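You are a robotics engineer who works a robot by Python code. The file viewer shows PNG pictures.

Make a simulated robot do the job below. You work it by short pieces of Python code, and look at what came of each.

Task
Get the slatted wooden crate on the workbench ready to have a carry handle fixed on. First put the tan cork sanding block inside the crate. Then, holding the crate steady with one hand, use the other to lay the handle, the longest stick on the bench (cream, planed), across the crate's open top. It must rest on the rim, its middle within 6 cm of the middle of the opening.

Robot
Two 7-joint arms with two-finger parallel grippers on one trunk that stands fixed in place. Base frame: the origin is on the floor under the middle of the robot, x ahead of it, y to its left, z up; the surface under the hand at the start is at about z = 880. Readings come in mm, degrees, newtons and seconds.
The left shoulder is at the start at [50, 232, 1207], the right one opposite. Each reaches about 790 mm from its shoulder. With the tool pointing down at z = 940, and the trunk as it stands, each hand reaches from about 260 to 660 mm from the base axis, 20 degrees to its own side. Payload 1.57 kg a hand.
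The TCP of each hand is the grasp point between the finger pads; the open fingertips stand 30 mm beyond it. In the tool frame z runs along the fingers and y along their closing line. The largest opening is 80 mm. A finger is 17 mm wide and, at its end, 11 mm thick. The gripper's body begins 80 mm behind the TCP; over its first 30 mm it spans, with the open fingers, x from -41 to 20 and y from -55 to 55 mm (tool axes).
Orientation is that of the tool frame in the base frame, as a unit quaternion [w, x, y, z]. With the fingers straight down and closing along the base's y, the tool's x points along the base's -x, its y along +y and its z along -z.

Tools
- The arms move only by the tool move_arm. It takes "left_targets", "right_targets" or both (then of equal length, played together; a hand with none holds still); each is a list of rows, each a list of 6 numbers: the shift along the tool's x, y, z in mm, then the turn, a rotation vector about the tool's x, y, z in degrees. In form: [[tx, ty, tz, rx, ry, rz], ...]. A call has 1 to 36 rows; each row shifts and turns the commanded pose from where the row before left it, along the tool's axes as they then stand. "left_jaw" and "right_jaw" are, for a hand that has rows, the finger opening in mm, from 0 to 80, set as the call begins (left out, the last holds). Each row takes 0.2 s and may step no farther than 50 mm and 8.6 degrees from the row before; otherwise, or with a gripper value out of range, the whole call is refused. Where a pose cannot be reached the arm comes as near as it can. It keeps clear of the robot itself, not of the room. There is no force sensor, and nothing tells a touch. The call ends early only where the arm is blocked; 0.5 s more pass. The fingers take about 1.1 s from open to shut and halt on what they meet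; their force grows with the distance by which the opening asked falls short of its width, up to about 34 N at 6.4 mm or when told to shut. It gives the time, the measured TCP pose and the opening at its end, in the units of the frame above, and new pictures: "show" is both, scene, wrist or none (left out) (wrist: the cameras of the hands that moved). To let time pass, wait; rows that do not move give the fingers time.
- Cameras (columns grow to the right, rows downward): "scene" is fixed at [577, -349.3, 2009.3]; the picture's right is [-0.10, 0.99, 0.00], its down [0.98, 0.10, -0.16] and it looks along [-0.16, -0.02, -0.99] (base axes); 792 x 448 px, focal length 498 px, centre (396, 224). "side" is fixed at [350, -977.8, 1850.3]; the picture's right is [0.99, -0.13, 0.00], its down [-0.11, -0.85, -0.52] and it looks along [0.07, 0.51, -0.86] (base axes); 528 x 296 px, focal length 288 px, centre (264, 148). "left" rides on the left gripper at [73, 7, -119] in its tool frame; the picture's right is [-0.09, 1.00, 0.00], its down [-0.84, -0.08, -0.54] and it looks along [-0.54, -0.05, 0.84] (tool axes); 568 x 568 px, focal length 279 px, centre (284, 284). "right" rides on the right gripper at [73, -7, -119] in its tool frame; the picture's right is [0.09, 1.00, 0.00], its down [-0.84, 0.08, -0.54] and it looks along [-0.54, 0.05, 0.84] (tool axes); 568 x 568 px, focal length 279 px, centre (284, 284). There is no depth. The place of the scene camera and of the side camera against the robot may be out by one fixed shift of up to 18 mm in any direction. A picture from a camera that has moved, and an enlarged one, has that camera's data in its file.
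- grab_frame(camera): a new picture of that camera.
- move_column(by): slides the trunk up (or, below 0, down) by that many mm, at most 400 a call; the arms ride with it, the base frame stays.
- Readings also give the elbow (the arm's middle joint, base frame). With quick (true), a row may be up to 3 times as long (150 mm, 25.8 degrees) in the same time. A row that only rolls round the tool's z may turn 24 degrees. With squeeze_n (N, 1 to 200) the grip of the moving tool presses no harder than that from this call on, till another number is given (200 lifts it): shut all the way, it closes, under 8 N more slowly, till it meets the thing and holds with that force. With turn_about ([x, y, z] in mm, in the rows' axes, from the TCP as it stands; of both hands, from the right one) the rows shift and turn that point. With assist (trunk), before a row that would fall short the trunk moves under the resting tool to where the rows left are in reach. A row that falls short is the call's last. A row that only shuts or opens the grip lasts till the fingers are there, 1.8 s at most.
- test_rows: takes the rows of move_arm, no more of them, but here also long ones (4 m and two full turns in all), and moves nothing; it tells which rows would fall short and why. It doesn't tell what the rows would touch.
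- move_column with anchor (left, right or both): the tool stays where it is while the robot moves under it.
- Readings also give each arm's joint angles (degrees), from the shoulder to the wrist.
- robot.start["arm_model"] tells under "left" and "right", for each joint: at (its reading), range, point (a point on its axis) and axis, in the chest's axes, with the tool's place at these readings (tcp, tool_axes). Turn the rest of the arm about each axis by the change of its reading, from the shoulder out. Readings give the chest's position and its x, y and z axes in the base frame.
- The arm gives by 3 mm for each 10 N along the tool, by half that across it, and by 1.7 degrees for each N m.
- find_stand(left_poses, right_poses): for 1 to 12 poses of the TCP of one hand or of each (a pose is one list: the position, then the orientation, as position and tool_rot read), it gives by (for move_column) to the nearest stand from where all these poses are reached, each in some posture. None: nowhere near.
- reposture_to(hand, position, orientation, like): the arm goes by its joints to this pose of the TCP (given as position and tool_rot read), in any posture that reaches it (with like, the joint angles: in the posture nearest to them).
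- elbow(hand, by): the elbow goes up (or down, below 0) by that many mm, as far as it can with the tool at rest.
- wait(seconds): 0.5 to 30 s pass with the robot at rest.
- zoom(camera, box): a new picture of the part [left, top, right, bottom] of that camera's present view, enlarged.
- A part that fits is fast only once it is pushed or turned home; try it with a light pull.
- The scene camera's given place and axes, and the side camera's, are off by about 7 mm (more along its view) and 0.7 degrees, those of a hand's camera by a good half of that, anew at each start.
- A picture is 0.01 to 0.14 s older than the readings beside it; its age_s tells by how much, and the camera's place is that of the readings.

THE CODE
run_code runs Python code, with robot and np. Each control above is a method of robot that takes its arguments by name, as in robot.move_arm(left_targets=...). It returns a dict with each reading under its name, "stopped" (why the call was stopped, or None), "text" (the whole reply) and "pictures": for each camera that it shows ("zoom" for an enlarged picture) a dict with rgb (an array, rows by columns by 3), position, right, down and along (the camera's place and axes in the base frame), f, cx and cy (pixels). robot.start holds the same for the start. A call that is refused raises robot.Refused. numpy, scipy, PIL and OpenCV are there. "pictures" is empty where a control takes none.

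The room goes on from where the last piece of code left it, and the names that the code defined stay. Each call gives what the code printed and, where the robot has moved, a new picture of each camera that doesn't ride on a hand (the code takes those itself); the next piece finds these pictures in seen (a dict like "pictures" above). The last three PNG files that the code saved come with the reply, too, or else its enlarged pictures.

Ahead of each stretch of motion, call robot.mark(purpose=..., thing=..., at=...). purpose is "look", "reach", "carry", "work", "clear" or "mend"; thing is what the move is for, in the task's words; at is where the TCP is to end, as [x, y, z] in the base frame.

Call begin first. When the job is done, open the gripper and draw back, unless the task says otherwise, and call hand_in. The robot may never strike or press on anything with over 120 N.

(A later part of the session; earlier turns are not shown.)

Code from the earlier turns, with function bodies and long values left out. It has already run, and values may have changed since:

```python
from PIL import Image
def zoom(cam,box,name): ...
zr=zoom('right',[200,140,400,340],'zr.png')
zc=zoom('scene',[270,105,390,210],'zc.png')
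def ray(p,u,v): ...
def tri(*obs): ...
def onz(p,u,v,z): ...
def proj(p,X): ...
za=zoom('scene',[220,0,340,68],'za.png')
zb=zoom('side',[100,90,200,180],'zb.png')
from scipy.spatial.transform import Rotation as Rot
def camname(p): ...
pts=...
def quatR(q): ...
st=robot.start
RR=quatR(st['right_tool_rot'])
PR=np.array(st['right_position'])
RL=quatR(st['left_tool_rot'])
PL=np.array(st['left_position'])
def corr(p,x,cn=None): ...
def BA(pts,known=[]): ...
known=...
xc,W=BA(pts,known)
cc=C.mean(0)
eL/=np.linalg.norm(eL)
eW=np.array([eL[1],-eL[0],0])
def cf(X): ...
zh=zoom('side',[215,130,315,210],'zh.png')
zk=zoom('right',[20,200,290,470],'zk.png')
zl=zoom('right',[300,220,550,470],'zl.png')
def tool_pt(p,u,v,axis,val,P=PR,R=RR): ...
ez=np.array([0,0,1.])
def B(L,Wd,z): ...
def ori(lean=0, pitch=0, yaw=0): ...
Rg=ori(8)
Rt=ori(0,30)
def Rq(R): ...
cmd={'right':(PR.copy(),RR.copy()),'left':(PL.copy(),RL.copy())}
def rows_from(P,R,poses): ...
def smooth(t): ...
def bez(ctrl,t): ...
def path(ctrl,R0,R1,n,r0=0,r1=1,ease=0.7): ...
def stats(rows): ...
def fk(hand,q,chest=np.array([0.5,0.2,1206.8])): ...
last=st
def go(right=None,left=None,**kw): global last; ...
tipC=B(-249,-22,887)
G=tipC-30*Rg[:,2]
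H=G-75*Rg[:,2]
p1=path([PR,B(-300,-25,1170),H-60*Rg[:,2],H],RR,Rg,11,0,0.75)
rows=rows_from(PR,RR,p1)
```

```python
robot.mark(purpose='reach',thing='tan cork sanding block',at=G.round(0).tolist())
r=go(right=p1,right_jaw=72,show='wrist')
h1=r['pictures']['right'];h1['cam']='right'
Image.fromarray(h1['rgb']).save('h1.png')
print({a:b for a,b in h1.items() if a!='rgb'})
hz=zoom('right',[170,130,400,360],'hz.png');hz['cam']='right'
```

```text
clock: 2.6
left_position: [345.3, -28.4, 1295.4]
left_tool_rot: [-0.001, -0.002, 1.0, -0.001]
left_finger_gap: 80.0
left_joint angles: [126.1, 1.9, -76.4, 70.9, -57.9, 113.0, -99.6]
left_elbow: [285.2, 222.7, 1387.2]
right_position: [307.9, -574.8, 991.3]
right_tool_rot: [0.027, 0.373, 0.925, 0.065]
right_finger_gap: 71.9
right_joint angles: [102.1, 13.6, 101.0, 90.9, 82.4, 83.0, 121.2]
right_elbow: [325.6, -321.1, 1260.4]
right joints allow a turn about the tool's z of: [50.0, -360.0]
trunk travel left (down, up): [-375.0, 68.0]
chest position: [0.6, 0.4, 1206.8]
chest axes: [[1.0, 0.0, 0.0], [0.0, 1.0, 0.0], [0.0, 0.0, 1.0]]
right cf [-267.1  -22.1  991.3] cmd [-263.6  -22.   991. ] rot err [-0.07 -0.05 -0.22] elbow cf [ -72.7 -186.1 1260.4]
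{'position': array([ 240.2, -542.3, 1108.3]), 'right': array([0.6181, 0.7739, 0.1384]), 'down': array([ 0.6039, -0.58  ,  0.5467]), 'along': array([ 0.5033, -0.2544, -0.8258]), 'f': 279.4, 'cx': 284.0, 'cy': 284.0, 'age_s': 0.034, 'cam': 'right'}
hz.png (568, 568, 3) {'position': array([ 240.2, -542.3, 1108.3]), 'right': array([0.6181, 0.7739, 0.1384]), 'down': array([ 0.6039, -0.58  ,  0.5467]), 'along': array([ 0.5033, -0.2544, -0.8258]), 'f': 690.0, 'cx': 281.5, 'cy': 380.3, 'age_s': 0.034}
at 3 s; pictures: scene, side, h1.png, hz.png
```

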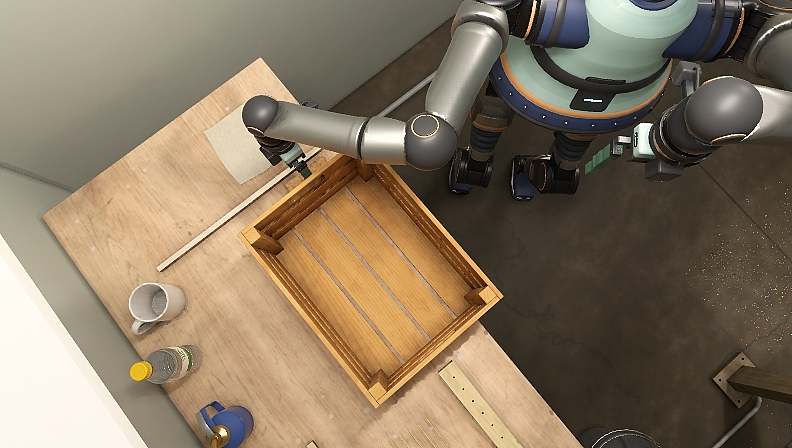

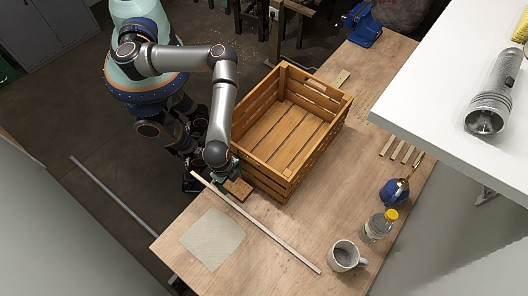

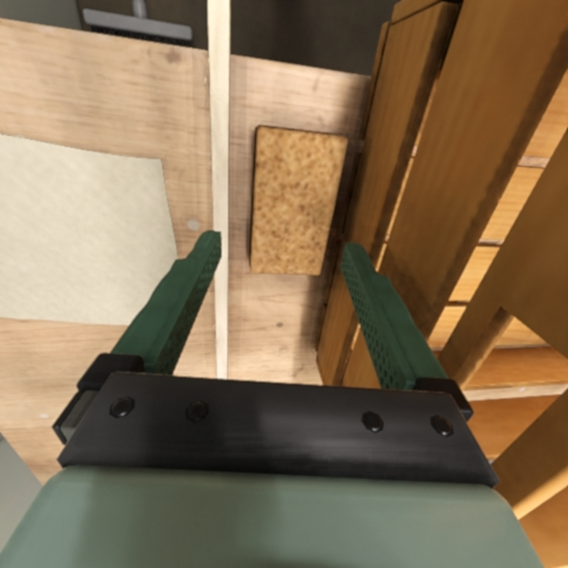

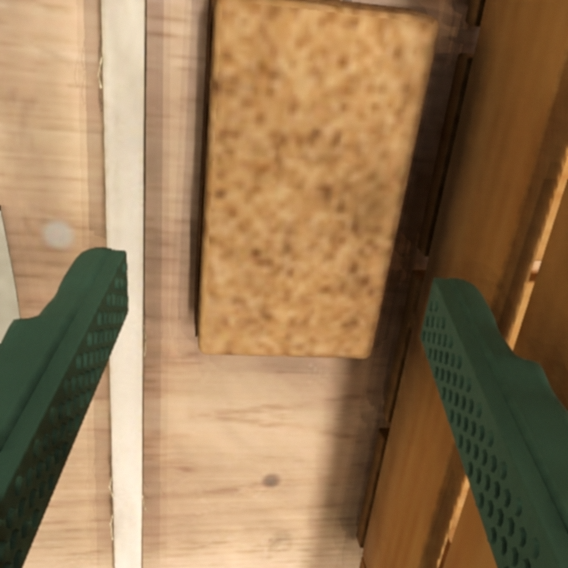

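```python
ha=zoom('right',[195,30,395,230],'ha.png');ha['cam']='right'
hb=zoom('right',[180,200,400,420],'hb.png');hb['cam']='right'
# brightened version
g=np.clip((ha['rgb']/255.)**0.6*255,0,255).astype(np.uint8);Image.fromarray(g).resize((1136,1136),Image.BICUBIC).save('ha.png')
g=np.clip((hb['rgb']/255.)**0.6*255,0,255).astype(np.uint8);Image.fromarray(g).resize((1136,1136),Image.BICUBIC).save('hb.png')
P_,t_,R_=fk('right',r['right_joint angles']);print(t_,cf(t_),[cf(p) for p in P_])
```

```text
ha.png (568, 568, 3) {'position': array([ 240.2, -542.3, 1108.3]), 'right': array([0.6181, 0.7739, 0.1384]), 'down': array([ 0.6039, -0.58  ,  0.5467]), 'along': array([ 0.5033, -0.2544, -0.8258]), 'f': 793.5, 'cx': 252.8, 'cy': 721.4, 'age_s': 0.034}
hb.png (568, 568, 3) {'position': array([ 240.2, -542.3, 1108.3]), 'right': array([0.6181, 0.7739, 0.1384]), 'down': array([ 0.6039, -0.58  ,  0.5467]), 'along': array([ 0.5033, -0.2544, -0.8258]), 'f': 721.3, 'cx': 268.5, 'cy': 216.9, 'age_s': 0.034}
[ 308.70040615 -575.19611515  990.23029837] [-266.8  -21.3  990.2] [array([-154. , -490.5, 1206.8]), array([-200.2, -445.7, 1206.8]), array([-156.7, -370.9, 1224.8]), array([ -71.3, -186. , 1262.1]), array([-136.6, -121.6, 1244.4]), array([-295.9,  -21.3, 1198.2]), array([-288.3,  -21.3, 1143.7])]
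at 3 s; pictures: ha.png, hb.png
```

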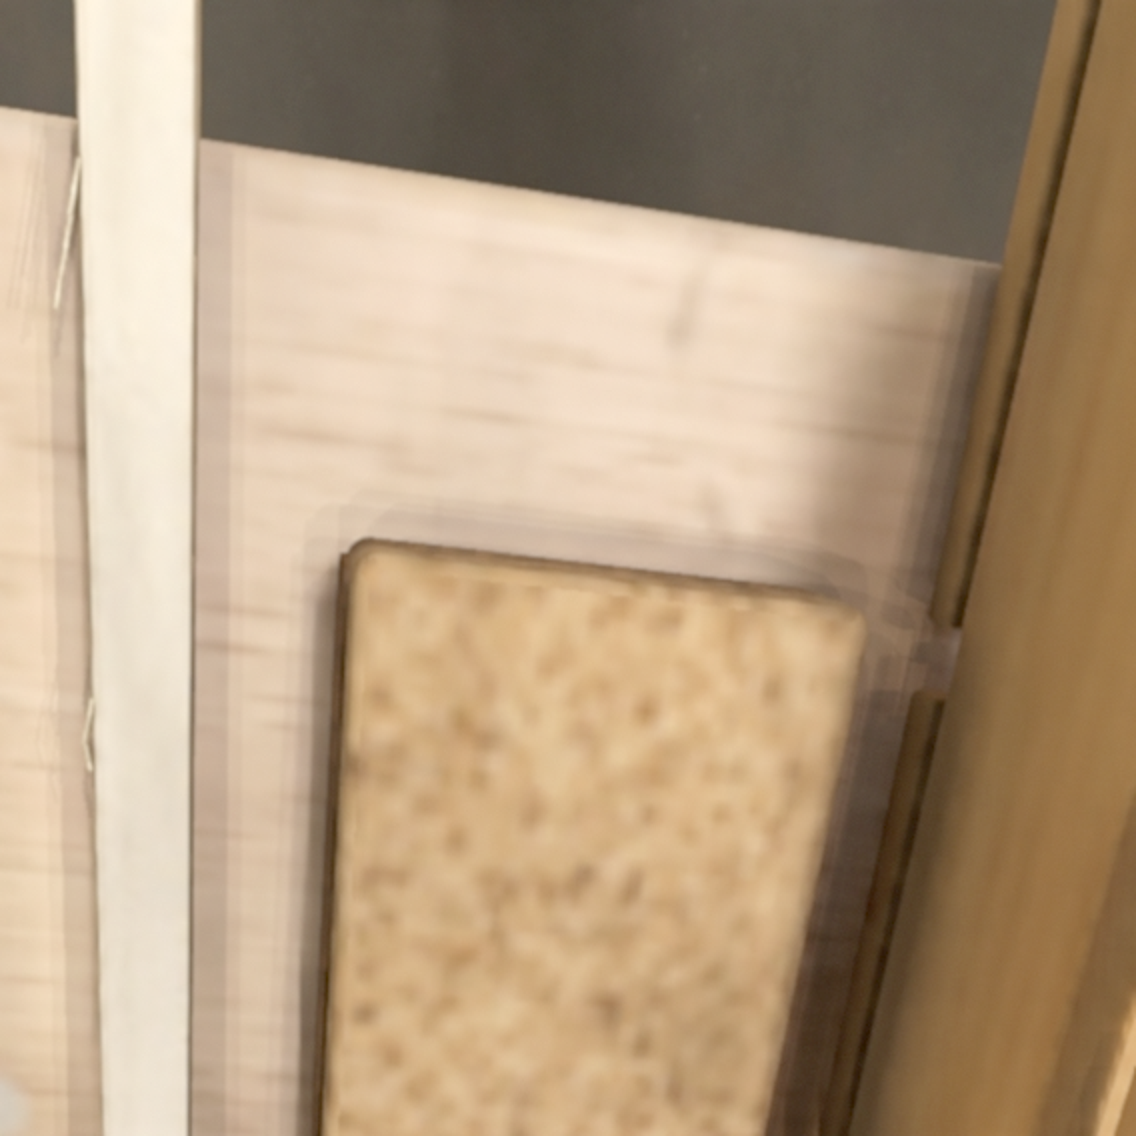

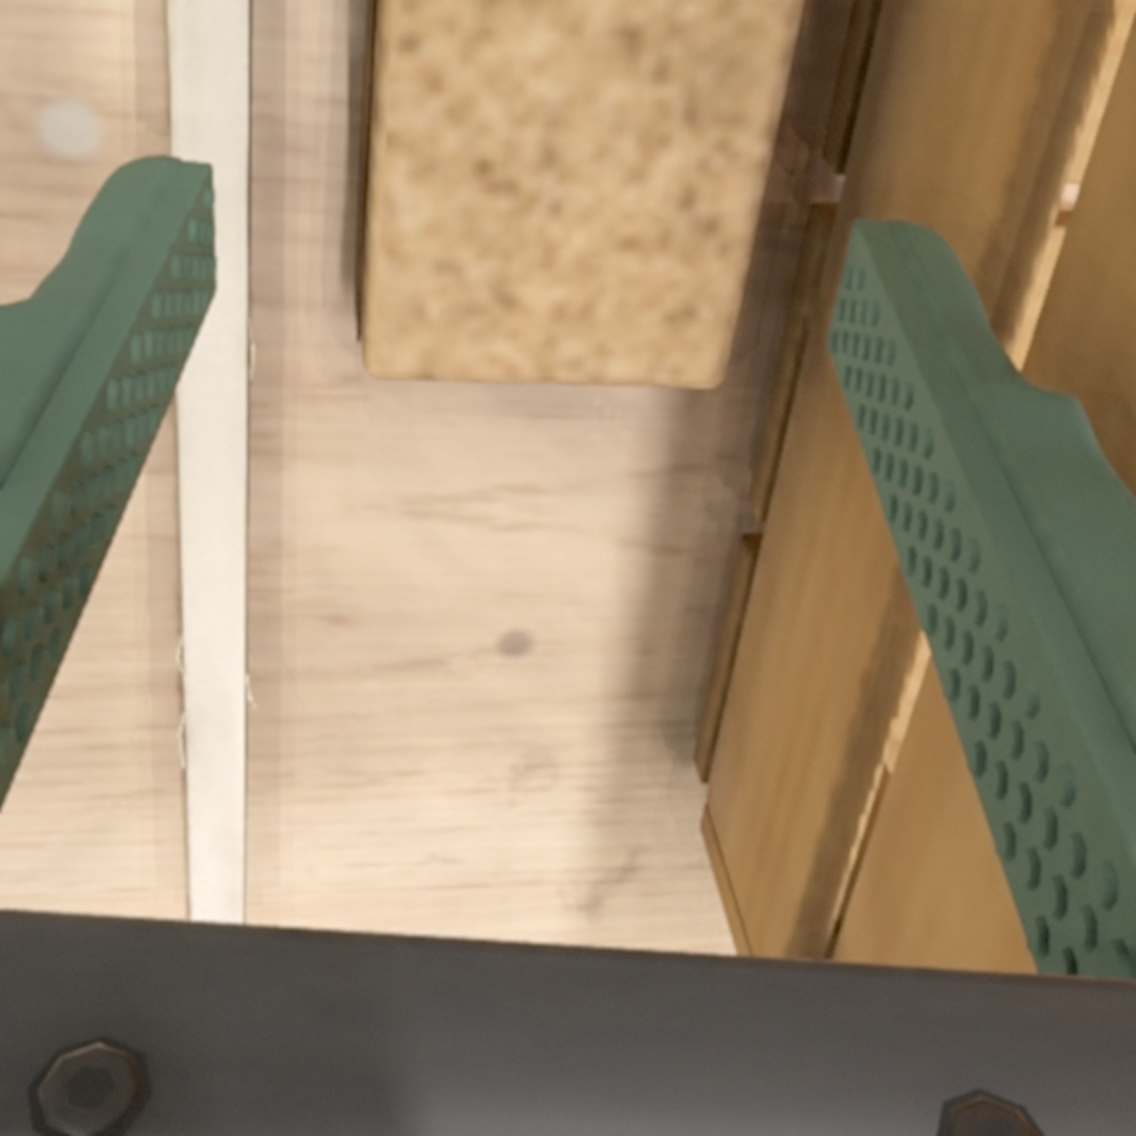

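```python
P1m=np.array(r['right_position']);R1m=quatR(r['right_tool_rot'])
pts['dotA'][0].append((hb,35,65))
pts['k1']=([(hb,257,321),(zr,97,418)],1)
pts['k2']=([(h1,172.5,56),(zr,254,119),(zc,358,122)],1)
pts['k3']=([(ha,341.5,162),(zr,342,241)],1)
pts['P3'][0].append((h1,162,159))
pts['b1'][0].append((ha,178,273));pts['b4'][0].append((ha,432,302));pts['b2'][0].append((hb,184,189));pts['b3'][0].append((hb,362,195))
kn2=known+[(hb,106,81.5,P1m+R1m@[8.5,-36,30],1.5),(hb,108,144,P1m+R1m@[-8.5,-36,30],1.5),(hb,428,110.5,P1m+R1m@[8.5,36,30],1.5),(hb,415.5,175,P1m+R1m@[-8.5,36,30],1.5)]
xc,W=BA(pts,kn2)
for p,u,v,X,s in kn2: print((proj(corr(p,xc),X)-[u,v]).round(1))
zbn=xc[27]
for n in ['C1','C2','C3','C4','sN','sF','b1','b2','b3','b4']: print(n,cf(W[n]))
def cz(p,u,v,z): return cf(onz(corr(p,xc),u,v,z))
zt=np.mean([W['b%d'%i][2] for i in (1,2,3,4)])
print('block top',zt)
print('block right edge',[cz(ha,862/2,640/2,zt-2),cz(ha,770/2,1130/2,zt-2),cz(hb,802/2,5,zt-2),cz(hb,728/2,360/2,zt-2)])
print('block left bottom',[cz(ha,341/2,560/2,zbn),cz(ha,319/2,1130/2,zbn),cz(hb,372/2,5,zbn),cz(hb,358/2,335/2,zbn)])
print('block left top',[cz(ha,350/2,565/2,zt-2),cz(ha,327/2,1130/2,zt-2),cz(hb,378/2,5,zt-2),cz(hb,364/2,360/2,zt-2)])
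print('floor board ends',[cz(ha,930/2,622/2,zbn),cz(ha,912/2,695/2,zbn),cz(hb,808/2,205/2,zbn),cz(hb,742/2,535/2,zbn)])
print('slat bottom',[cz(ha,962/2,628/2,zbn+10),cz(ha,850/2,1130/2,zbn+10),cz(hb,844/2,190/2,zbn+10),cz(hb,762/2,535/2,zbn+10)])
print('stick right',[cz(ha,198/2,140/2,895),cz(ha,188/2,1130/2,895),cz(hb,249/2,5,895),cz(hb,244/2,920/2,895)])
print('stick left',[cz(ha,78/2,120/2,895),cz(ha,104/2,1130/2,895),cz(hb,168/2,5,895),cz(hb,191/2,915/2,895)])
```

```text
cost 20.10652731777566 bench 876.7342840304892 shift [  4.3   1.4 -10.6]
[[-0.22 -1.04  6.55  0.17  0.38  0.09]
 [ 2.44 -0.97  0.9  -0.11  0.42 -0.26]
 [ 1.64 -1.01 -1.   -0.23 -0.15 -0.15]
 [ 2.16 -1.18  0.67  0.18  0.34  0.04]]
dotA [ 281.9 -631.7  876.8] [[0.1, -0.0], [-0.0, 0.3], [0.1, -0.1], [0.0, 0.1]]
dotB [ 161.3 -783.8  876.7] [[-0.0, -0.1], [0.0, -0.1], [0.4, -0.0]]
dotC [ 328.6 -949.   876.7] [[0.1, 0.1], [-0.1, -0.0]]
dotD [ 371.2 -980.5  876.7] [[0.2, -0.0], [-0.2, 0.1]]
dotE [  463.2 -1079.2   876.7] [[0.3, 0.1], [-0.3, 0.1]]
corner [  24.  -725.8  876.7] [[0.2, -0.1], [-0.2, 0.0], [0.1, -0.2]]
P1 [ 117.1 -715.4  877.5] [[-0.7, 0.0], [0.3, -0.2], [0.2, -0.2]]
P2 [ 224.2 -828.9  878.3] [[-0.1, 0.1], [0.1, 0.1], [-0.2, 0.1]]
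P3 [ 232.8 -609.7  877.4] [[0.1, 0.3], [0.3, 0.2], [-0.6, 0.5], [-0.1, 0.1]]
P4 [ 338.6 -724.4  870.1] [[-0.1, 0.3], [-0.5, -0.1]]
dotF [ 671.8 -192.7  876.8] [[-0.3, 0.2], [0.3, -0.4]]
knot [ 614.3 -139.7  876.7] [[-0.2, -0.2], [0.2, 0.3]]
h1 [ 713.8 -203.2  895.6] [[0.2, 0.2], [-0.3, -0.2]]
h3 [ 757.1 -160.9  900.8] [[-0.0, -0.0], [0.0, 0.0]]
h6 [822.2 -95.8 905.8] [[-0.1, -0.1], [0.1, 0.1]]
C1 [ 263.2 -439.1 1082.4] [[0.0, -0.1], [0.1, 0.0]]
C2 [ 477.3 -645.3 1084. ] [[-0.0, 0.0], [-0.0, -0.0]]
C3 [ 757.5 -358.1 1081.1] [[0.0, -0.0], [0.0, 0.0]]
C4 [ 541.5 -149.6 1081.4] [[-0.0, 0.0], [-0.1, -0.0]]
sN [ 161.8 -478.1  892.6] [[-0.2, 0.2], [-0.2, 0.0], [0.2, -0.0]]
sF [ 551.9 -869.9  894.6] [[0.1, -0.2], [0.3, 0.0]]
b1 [ 259.2 -541.2  899.2] [[0.4, 0.0], [-0.1, 0.4], [-0.1, 0.4], [-0.1, -0.1]]
b2 [ 337.2 -618.   903.6] [[-0.1, -0.2], [0.4, -0.3], [-0.3, 0.4], [-0.1, -0.3]]
b3 [ 381.2 -575.4  903.2] [[0.2, -0.2], [0.2, 0.3], [-0.2, -0.1]]
b4 [ 302.3 -497.8  901.4] [[-0.3, 0.2], [-0.1, -0.3], [0.2, 0.1]]
k1 [ 421.  -650.5  876.7] [[-0.0, 0.2], [0.2, -0.2]]
k2 [ 199.  -557.2  876.7] [[-0.0, 0.1], [0.5, -0.1], [-0.2, -0.1]]
k3 [ 268.8 -494.6  876.7] [[0.1, -0.0], [-0.3, -0.2]]
[ 0.7 -2.4]
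[ 0.2 -2.5]
[1.6 0.8]
[ 0.5 -1.9]
[ 0.5 -1.1]
[0.6 4.9]
[ 0.7 -1.6]
[-2.  -0.5]
C1 [-200.8 -148.7 1082.4]
C2 [-199.7  148.5 1084. ]
C3 [ 201.5  149.6 1081.1]
C4 [ 200.8 -150.5 1081.4]
sN [-299.4 -194.3  892.6]
sF [-309.   358.4  894.6]
b1 [-276.9  -80.5  899.2]
b2 [-277.7   29.   903.6]
b3 [-216.5   30.9  903.2]
b4 [-215.7  -79.8  901.4]
block top 901.8402010451312
block right edge [array([-214.6,  -75.8,  899.8]), array([-214. ,  -11.9,  899.8]), array([-214.5,  -34.3,  899.8]), array([-215.4,   26.9,  899.8])]
block left bottom [array([-277.4,  -77.2,  876.7]), array([-2.777e+02,  3.000e-01,  8.767e+02]), array([-277.7,  -23.6,  876.7]), array([-278.2,   36.3,  876.7])]
block left top [array([-277.5,  -78.5,  899.8]), array([-277.7,   -9.3,  899.8]), array([-278. ,  -30.7,  899.8]), array([-278.2,   28. ,  899.8])]
floor board ends [array([-197.3,  -76.6,  876.7]), array([-197.7,  -67.5,  876.7]), array([-197.9,    7.7,  876.7]), array([-196.7,   82.8,  876.7])]
slat bottom [array([-196.7,  -77.2,  886.7]), array([-196.4,   -7.2,  886.7]), array([-1.959e+02,  2.000e-01,  8.867e+02]), array([-196.6,   75.2,  886.7])]
stick right [array([-294.6, -115.4,  895. ]), array([-296.8,   -6.5,  895. ]), array([-296.5,  -28.2,  895. ]), array([-300. ,  175.7,  895. ])]
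stick left [array([-306.5, -115.7,  895. ]), array([-308.3,   -6.1,  895. ]), array([-308. ,  -27.6,  895. ]), array([-311.4,  173.2,  895. ])]
at 3 s; pictures: none, as the robot has not moved
```

```python
hc=zoom('right',[300,300,400,400],'hc.png');hc['cam']='right'
hd=zoom('right',[350,0,470,120],'hd.png');hd['cam']='right'
zn=zoom('side',[262,170,312,215],'zn.png')
def T(*obs):
    X,e=tri(*[(corr(p,xc),u,v) for p,u,v in obs]);return cf(X),e
print(T((hb,351.5,414),(zr,88,541),(zh,335,277)))
print('slot',T((h1,502,305),(zh,246,143)), T((h1,502,305),(zh,246,126)))
```

```text
hc.png (568, 568, 3) {'position': array([ 240.2, -542.3, 1108.3]), 'right': array([0.6181, 0.7739, 0.1384]), 'down': array([ 0.6039, -0.58  ,  0.5467]), 'along': array([ 0.5033, -0.2544, -0.8258]), 'f': 1586.9, 'cx': -90.9, 'cy': -90.9, 'age_s': 0.034}
hd.png (568, 568, 3) {'position': array([ 240.2, -542.3, 1108.3]), 'right': array([0.6181, 0.7739, 0.1384]), 'down': array([ 0.6039, -0.58  ,  0.5467]), 'along': array([ 0.5033, -0.2544, -0.8258]), 'f': 1322.5, 'cx': -312.4, 'cy': 1344.3, 'age_s': 0.034}
zn.png (296, 528, 3) {'position': array([ 350. , -977.8, 1850.3]), 'right': array([ 0.9918, -0.1281,  0.    ]), 'down': array([-0.1096, -0.8485, -0.5178]), 'along': array([ 0.0663,  0.5135, -0.8555]), 'f': 1891.0, 'cx': 112.7, 'cy': -144.7, 'age_s': 0.113}
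(array([-199. ,  153.9,  913.6]), [15.6, 20.4, 7.5])
slot (array([-153.3,    7.9,  985.4]), [26.5, 26.5]) (array([-146.7,    4. ,  987.6]), [18.8, 18.8])
at 3 s; pictures: hc.png, hd.png, zn.png
```

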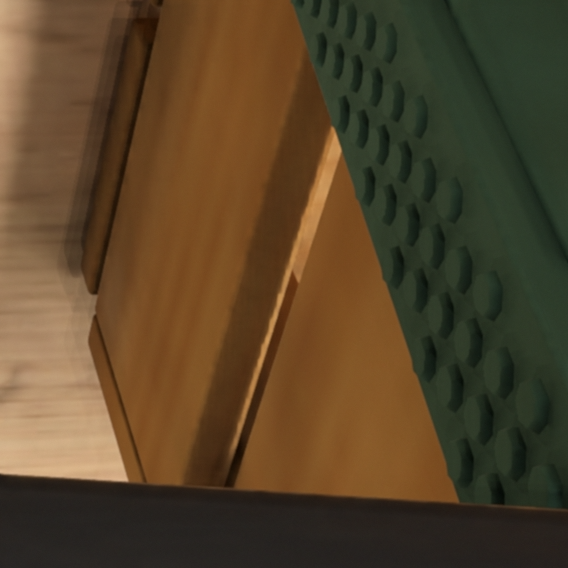

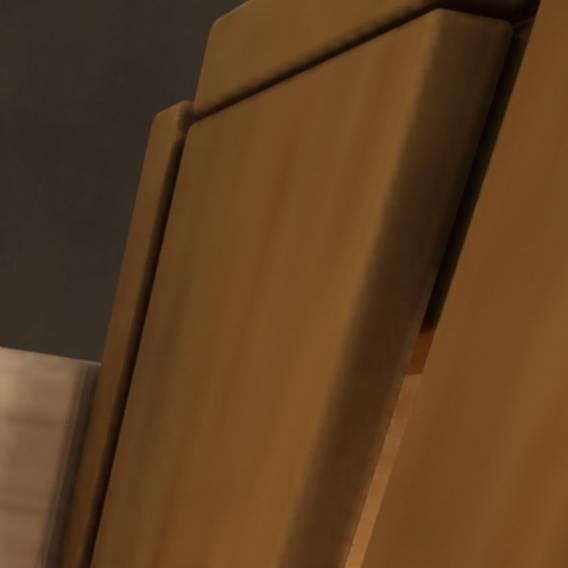

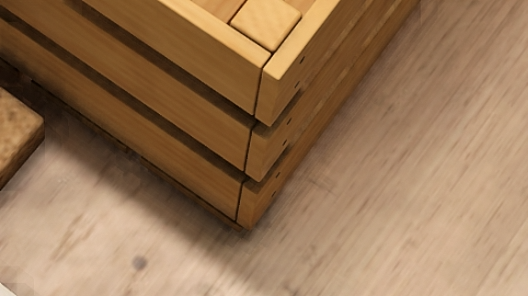

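```python
print(T((hc,88,337),(zr,100,494),(zn,249,232)))
print(T((hc,97,316),(zr,107,491),(zn,236,220)))
print(T((hd,212,25),(zr,423,251),(zh,92,108)))
print(T((hd,212,25),(zr,423,251)))
print(T((hd,440,8),(zr,436,292)))
# overlay wall model
import cv2
def overlay(p,segs,name,scale=1):
    im=np.ascontiguousarray(p['rgb']).copy()
    if scale!=1: im=cv2.resize(im,None,fx=scale,fy=scale,interpolation=cv2.INTER_CUBIC)
    q=corr(p,xc)
    for a,b,col in segs:
        u=proj(q,a)*scale;v=proj(q,b)*scale
        cv2.line(im,tuple(int(round(t)) for t in u),tuple(int(round(t)) for t in v),col,1,cv2.LINE_AA)
    Image.fromarray(im).save(name)
segs=[]
for L,col in((-197,(0,255,0)),(-200,(255,0,0))):
    for Wd in(-140,140): segs.append((B(L,Wd,887),B(L,Wd,945),col))
    segs.append((B(L,-150,887),B(L,150,887),col))
overlay(h1,segs,'o.png',2)
```

```text
(array([-199.3,  151.2,  893.5]), [0.5, 0.4, 0.7])
(array([-199.2,  142.6,  896.2]), [0.2, 0.2, 0.4])
(array([-205.8, -144.8,  903.6]), [2.1, 3.2, 1.3])
(array([-208. , -144.6,  907.1]), [2.5, 2.5])
(array([-201.6, -139.2,  946.4]), [1.6, 1.6])
at 3 s; pictures: o.png
```

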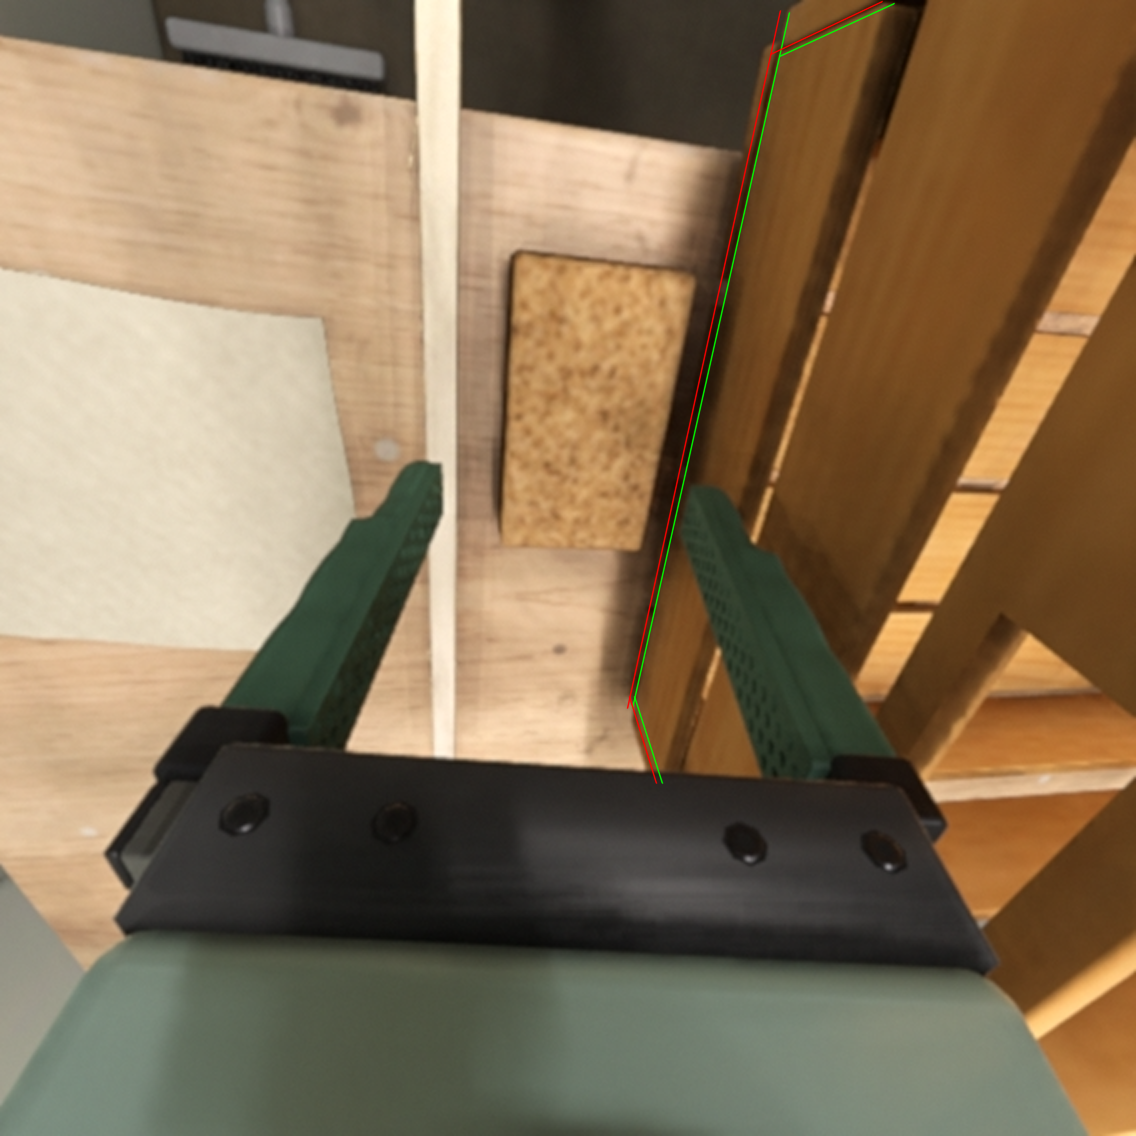

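```python
for f in (0,0.5,1):
    P,R=PR.copy(),RR.copy()
    for row in rows:
        rv=np.radians(row[3:]);P=P+R@Rot.from_rotvec(rv*f).as_matrix()@np.array(row[:3]);R=R@Rot.from_rotvec(rv).as_matrix()
    print(f,cf(P))
print(cf(P1m))
print(robot.test_rows(right_targets=[[0,0,75,0,0,0]]))
```

```text
0 [-263.6  -22.   991. ]
0.5 [-267.3  -18.4  991.4]
1 [-271.2  -14.9  991.7]
[-267.1  -22.1  991.3]
{'stopped': None, 'text': 'every row is in reach', 'every row is in reach': '', 'pictures': {}}
at 3 s; pictures: scene, side
```

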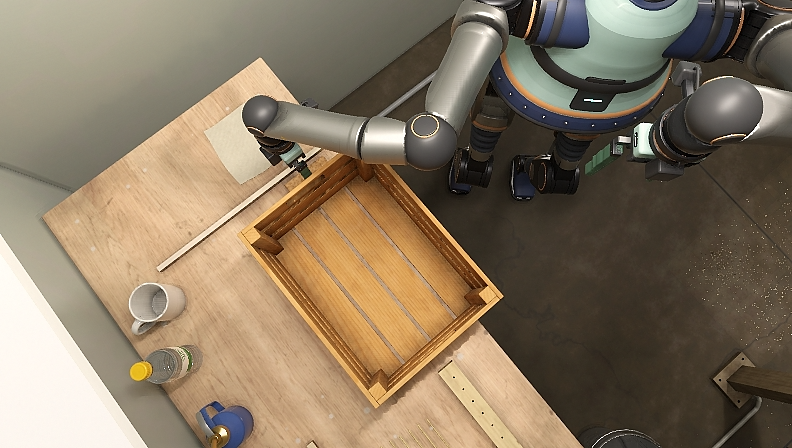

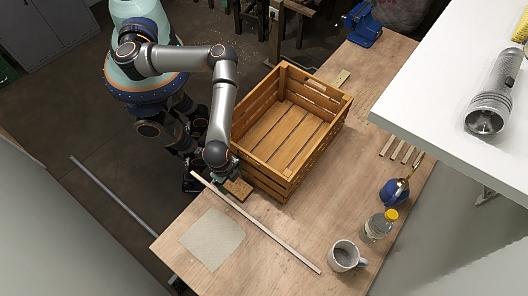

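```python
off=P1m-cmd['right'][0]
G=B(-250.7,-24,915.2);H2=B(-251.2,-24,941)
p2=path([cmd['right'][0],H2-off+np.array([0,0,15]),H2-off],Rg,Rg,4)
robot.mark(purpose='reach',thing='tan cork sanding block',at=G.round(0).tolist())
r=go(right=p2,show='wrist')
h2=r['pictures']['right'];h2['cam']='right'
he=zoom('right',[170,160,400,390],'he.png');he['cam']='right'
g=np.clip((he['rgb']/255.)**0.6*255,0,255).astype(np.uint8);he2=dict(he);he2['rgb']=g
P2m=np.array(r['right_position']);R2m=quatR(r['right_tool_rot'])
segs=[(B(-277.7,-80,900),B(-277.7,30,900),(0,255,0)),(B(-214.5,-80,900),B(-214.5,30,900),(0,255,0)),(B(-199,-100,892),B(-199,100,892),(255,0,0)),(B(-295,-100,894),B(-298.5,100,894),(0,0,255))]
overlay(he2,segs,'he.png',2)
for s in(-1,1): print(cf(P2m+R2m@[0,s*36,30]),cf(P2m+R2m@[0,s*47,30]))
```

```text
clock: 3.9
left_position: [346.4, -29.6, 1295.4]
left_tool_rot: [-0.001, -0.002, 1.0, -0.001]
left_finger_gap: 80.0
left_joint angles: [126.0, 1.9, -76.4, 71.0, -57.9, 112.9, -99.6]
left_elbow: [285.2, 222.7, 1387.2]
right_position: [315.9, -562.6, 943.3]
right_tool_rot: [0.028, 0.374, 0.925, 0.063]
right_finger_gap: 71.5
right_joint angles: [97.6, 12.2, 106.7, 91.9, 87.3, 78.2, 120.9]
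right_elbow: [333.8, -314.5, 1237.4]
right joints allow a turn about the tool's z of: [50.0, -360.0]
trunk travel left (down, up): [-375.0, 68.0]
chest position: [-1.4, 0.8, 1207.9]
chest axes: [[1.0, 0.0, 0.0007], [0.0, 1.0, -0.0003], [-0.0007, 0.0003, 1.0]]
right cf [-252.7  -24.9  943.3] cmd [-247.7  -23.9  940.7] rot err [ 0.1  -0.25 -0.12] elbow cf [ -62.2 -184.8 1237.4]
he.png (568, 568, 3) {'position': array([ 247.4, -529.5, 1060.9]), 'right': array([0.6179, 0.7741, 0.1376]), 'down': array([ 0.6016, -0.5783,  0.5511]), 'along': array([ 0.5062, -0.2577, -0.823 ]), 'f': 690.0, 'cx': 281.5, 'cy': 306.2, 'age_s': 0.055}
[-284.3  -24.7  908.6] [-295.2  -24.7  907.1]
[-213.   -24.8  918.5] [-202.1  -24.9  920. ]
at 4 s; pictures: scene, side, he.png
```

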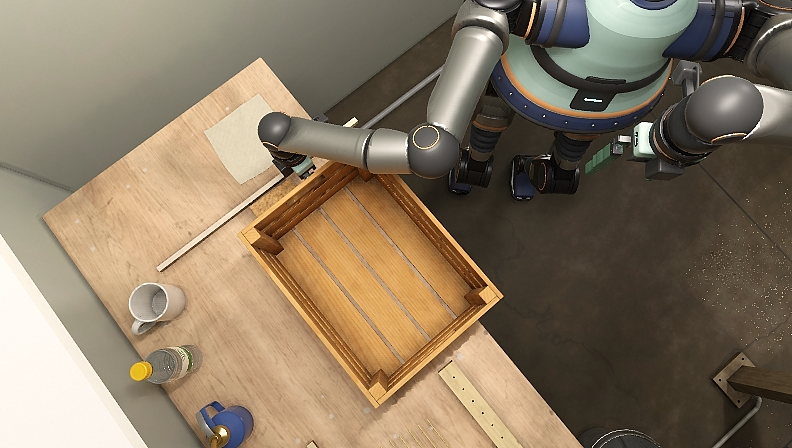

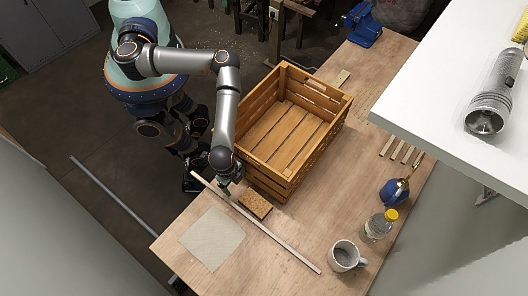

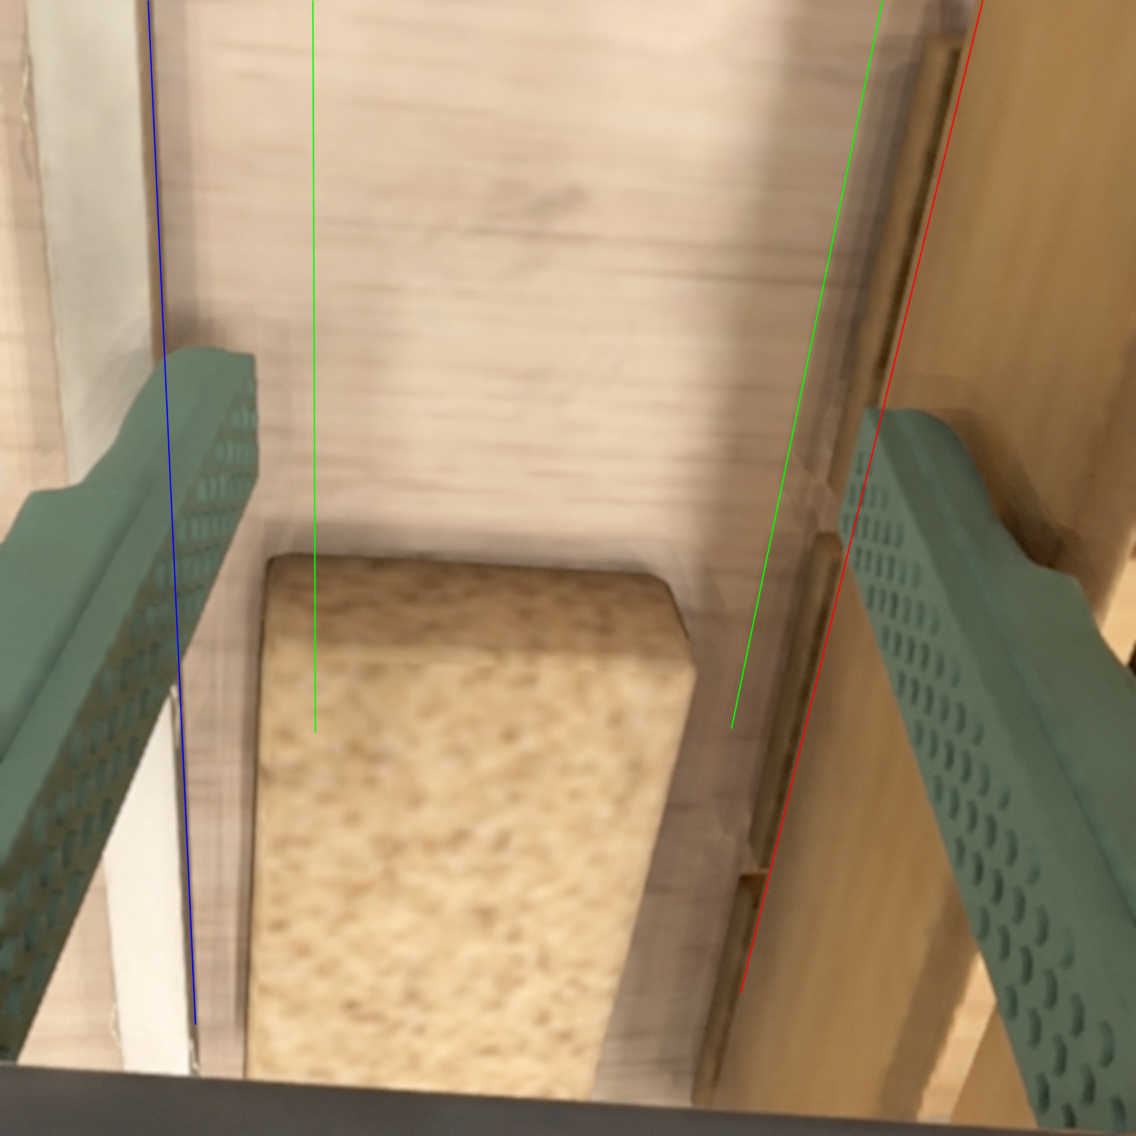

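```python
Image.fromarray(h2['rgb']).save('h2.png')
zo=zoom('side',[225,175,285,230],'zo.png')
zp=zoom('scene',[225,160,325,250],'zp.png')
```

```text
zo.png (296, 528, 3) {'position': array([ 350. , -977.8, 1850.3]), 'right': array([ 0.9918, -0.1281,  0.    ]), 'down': array([-0.1096, -0.8485, -0.5178]), 'along': array([ 0.0663,  0.5135, -0.8555]), 'f': 1547.2, 'cx': 312.4, 'cy': -145.3, 'age_s': 0.067}
zp.png (448, 792, 3) {'position': array([ 577. , -349.3, 2009.3]), 'right': array([-0.1049,  0.9945,  0.    ]), 'down': array([ 0.9816,  0.1035, -0.1605]), 'along': array([-0.1596, -0.0168, -0.987 ]), 'f': 2476.6, 'cx': 998.3, 'cy': 318.6, 'age_s': 0.071}
at 4 s; pictures: h2.png, zo.png, zp.png
```

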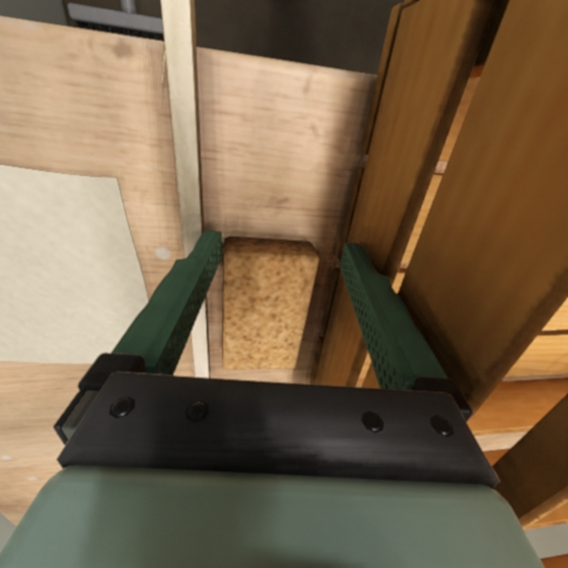

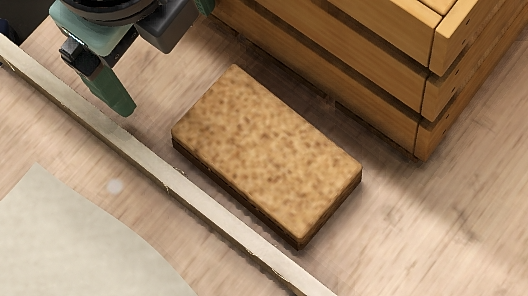

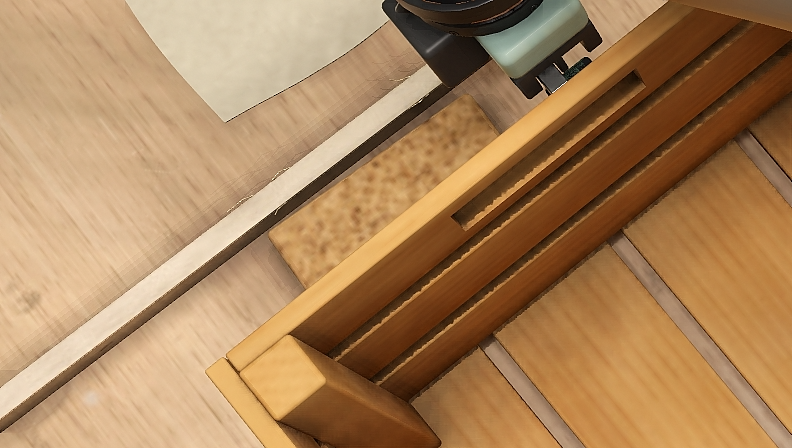

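```python
hf=zoom('right',[190,225,350,385],'hf.png');hf['cam']='right'
g=np.clip((hf['rgb']/255.)**0.6*255,0,255).astype(np.uint8);Image.fromarray(g).resize((1136,1136),Image.BICUBIC).save('hf.png')
print('dotA',cz(h2,162,253,zbn),cf(W['dotA']))
print('k2',cz(h2,122,49,zbn),cf(W['k2']))
print('P3',cz(h2,118,177.5,zbn),cf(W['P3']))
print('side top',[cz(zo,*uv,902) for uv in [(171,132),(300,238),(363,166),(235,63)]])
print('scene',[cz(zp,*uv,902) for uv in [(467,94),(267,233)]])
print('right edge',cz(he,696/2,680/2,900),cz(he,594/2,1090/2,900))
print('left edge',cz(he,264/2,650/2,900),cz(he,248/2,1070/2,900))
print('near top',cz(he,270/2,648/2,901),cz(he,680/2,663/2,901))
print('stick r',cz(he,137/2,5,894),cz(he,154/2,350/2,894),cz(he,189/2,1070/2,894))
print('wall',cz(he,962/2,40/2,892),cz(he,768/2,875/2,892),cz(he,716/2,1100/2,892))
for uv in [(254,355),(259,470)]: 
    print(tool_pt(he,uv[0]/2,uv[1]/2,2,30,P2m,R2m))
for uv in [(866,408),(839,528)]: 
    print(tool_pt(he,uv[0]/2,uv[1]/2,2,30,P2m,R2m))
```

```text
hf.png (568, 568, 3) {'position': array([ 247.4, -529.5, 1060.9]), 'right': array([0.6179, 0.7741, 0.1376]), 'down': array([ 0.6016, -0.5783,  0.5511]), 'along': array([ 0.5062, -0.2577, -0.823 ]), 'f': 991.8, 'cx': 333.7, 'cy': 209.4, 'age_s': 0.055}
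dotA [-327.6   -1.1  876.7] [-326.    -1.1  876.8]
k2 [-331.1 -112.   876.7] [-330.2 -112.5  876.7]
P3 [-345.7  -51.   876.7] [-344.4  -51.7  877.4]
side top [array([-282.9,   11.9,  902. ]), array([-288.4,  119.1,  902. ]), array([-227.6,  123.1,  902. ]), array([-221.1,   15. ,  902. ])]
scene [array([-282.8,   11.6,  902. ]), array([-289.7,  119.8,  902. ])]
right edge [-221.5   20.7  900. ] [-226.4  115.8  900. ]
left edge [-284.6   15.4  900. ] [-289.3  105.3  900. ]
near top [-283.7   14.2  901. ] [-224.7   16.8  901. ]
stick r [-296.7  -66.4  894. ] [-297.5  -26.5  894. ] [-300.2  112.2  894. ]
wall [-200.3  -69.6  892. ] [-199.2   69.4  892. ] [-198.5  131.7  892. ]
[  7.9 -36.1  30. ]
[ -7.  -35.9  30. ]
[ 8.1 36.  30. ]
[-8.3 36.1 30. ]
at 4 s; pictures: hf.png
```

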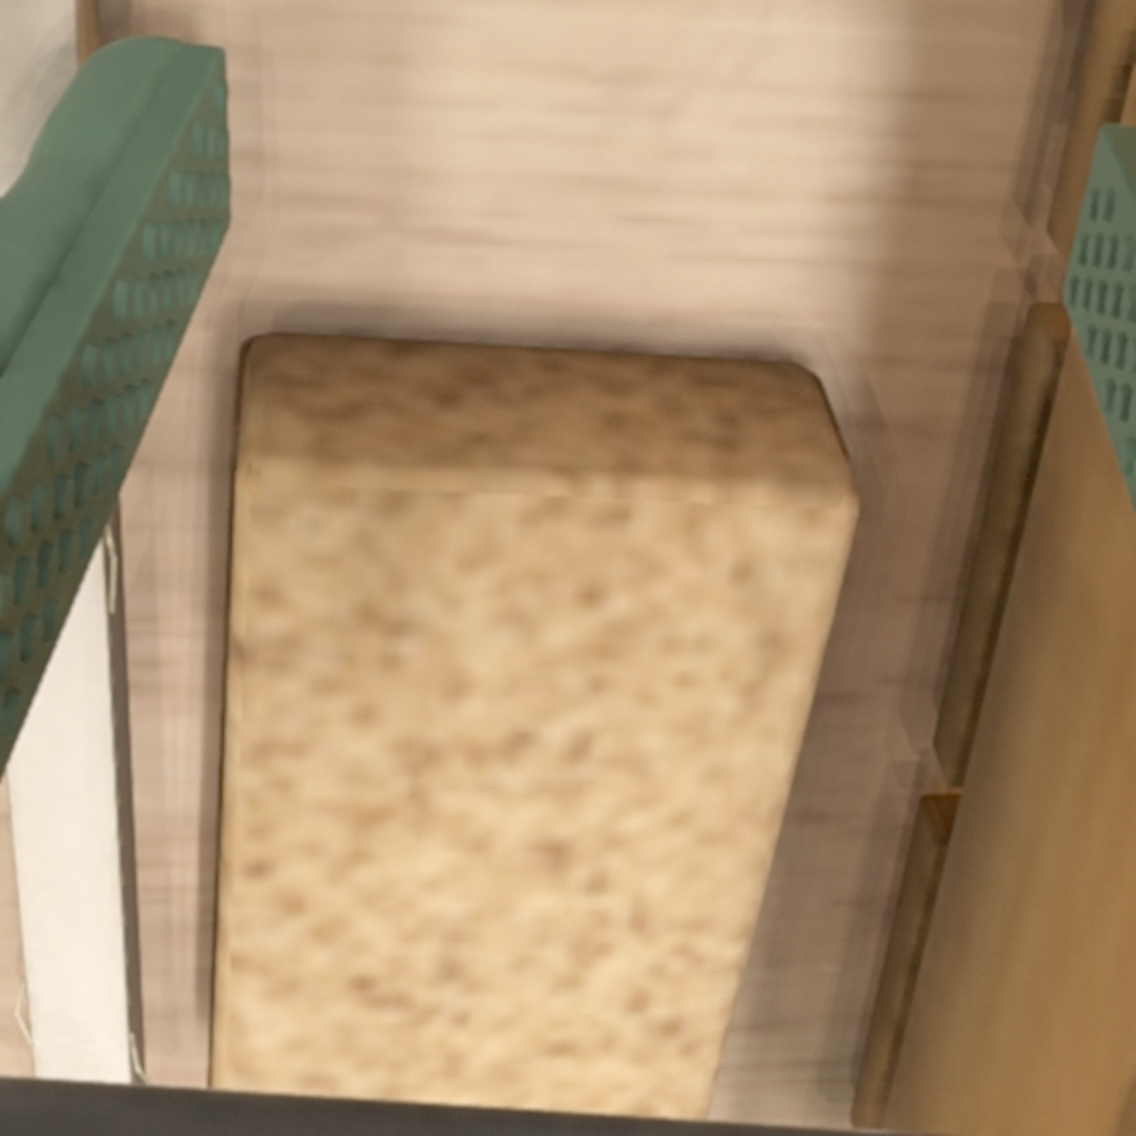

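```python
off=P2m-cmd['right'][0];off[2]=1.5
Rg2=ori(4,0,-2.5)
def tcpF(L,Wd,z,R=Rg2): return B(L,Wd,z)-R@np.array([0,-36,30])
F1=tcpF(-289.6,52,907)
c0=cmd['right'][0]
p3=path([c0,c0+35*eW+4*ez,F1-off+8*ez,F1-off],Rg,Rg2,5)
for p,R in p3:
    print(cf(p+off+R@[0,-36,30]),cf(p+off+R@[0,47,30]),cf(p+off+R@[0,51,-5]),cf(p+off+R@[0,53,-65]))
robot.mark(purpose='reach',thing='tan cork sanding block',at=tcpF(-286.2,52,884).round(0).tolist())
r=go(right=p3,show='wrist')
h3=r['pictures']['right'];h3['cam']='right'
hg=zoom('right',[170,160,400,390],'hg.png');hg['cam']='right'
g=np.clip((hg['rgb']/255.)**0.6*255,0,255).astype(np.uint8);he2=dict(hg);he2['rgb']=g
P3m=np.array(r['right_position']);R3m=quatR(r['right_tool_rot'])
segs=[(B(-284.6,15,900),B(-290,120,900),(0,255,0)),(B(-221.3,17,900),B(-226.7,122,900),(0,255,0)),(B(-200,-50,892),B(-198.5,140,892),(255,0,0)),(B(-297.5,-26,894),B(-300.2,112,894),(0,0,255))]
overlay(he2,segs,'hg.png',2)
for s in(-1,1): print(cf(P3m+R3m@[0,s*36,30]),cf(P3m+R3m@[0,s*47,30]))
```

```text
[-284.7  -14.5  908.9] [-202.4  -13.9  919.6] [-202.9  -13.9  954.8] [-208.6  -14.  1014.6]
[-285.7    3.9  910.8] [-203.2    5.3  920.2] [-203.2    5.3  955.4] [-208.     5.2 1015.3]
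[-287.1   25.   912. ] [-204.6   27.2  920. ] [-203.9   27.3  955.2] [-207.7   27.2 1015.1]
[-288.7   43.4  911.3] [-206.    46.4  918. ] [-204.8   46.5  953.2] [-207.7   46.4 1013.1]
[-289.6   52.   907. ] [-206.9   55.6  912.8] [-205.3   55.7  948. ] [-207.5   55.6 1008. ]
clock: 5.4
left_position: [346.0, -28.5, 1295.4]
left_tool_rot: [-0.001, -0.002, 1.0, -0.001]
left_finger_gap: 80.0
left_joint angles: [126.1, 1.9, -76.4, 70.9, -57.9, 113.0, -99.6]
left_elbow: [285.2, 222.7, 1387.2]
right_position: [373.4, -617.7, 938.3]
right_tool_rot: [0.012, 0.395, 0.918, 0.034]
right_finger_gap: 71.9
right_joint angles: [92.1, 20.6, 105.4, 65.7, 84.5, 78.9, 140.8]
right_elbow: [318.5, -353.3, 1214.6]
right joints allow a turn about the tool's z of: [30.0, -320.0]
trunk travel left (down, up): [-375.0, 68.0]
chest position: [0.2, 0.2, 1208.3]
chest axes: [[1.0, 0.0, 0.0001], [0.0, 1.0, -0.0001], [-0.0001, 0.0001, 1.0]]
right cf [-252.3   54.7  938.3] cmd [-250.8   54.5  937.9] rot err [-0.12  0.28 -0.06] elbow cf [-100.7 -168.8 1214.6]
hg.png (568, 568, 3) {'position': array([ 311.8, -575.5, 1055.2]), 'right': array([0.6584, 0.7494, 0.0706]), 'down': array([ 0.6048, -0.5826,  0.5429]), 'along': array([ 0.448 , -0.3148, -0.8367]), 'f': 690.0, 'cx': 281.5, 'cy': 306.2, 'age_s': 0.048}
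[-286.    53.2  905.8] [-296.9   52.7  905. ]
[-214.2   56.2  911. ] [-203.3   56.7  911.8]
at 5 s; pictures: scene, side, hg.png
```

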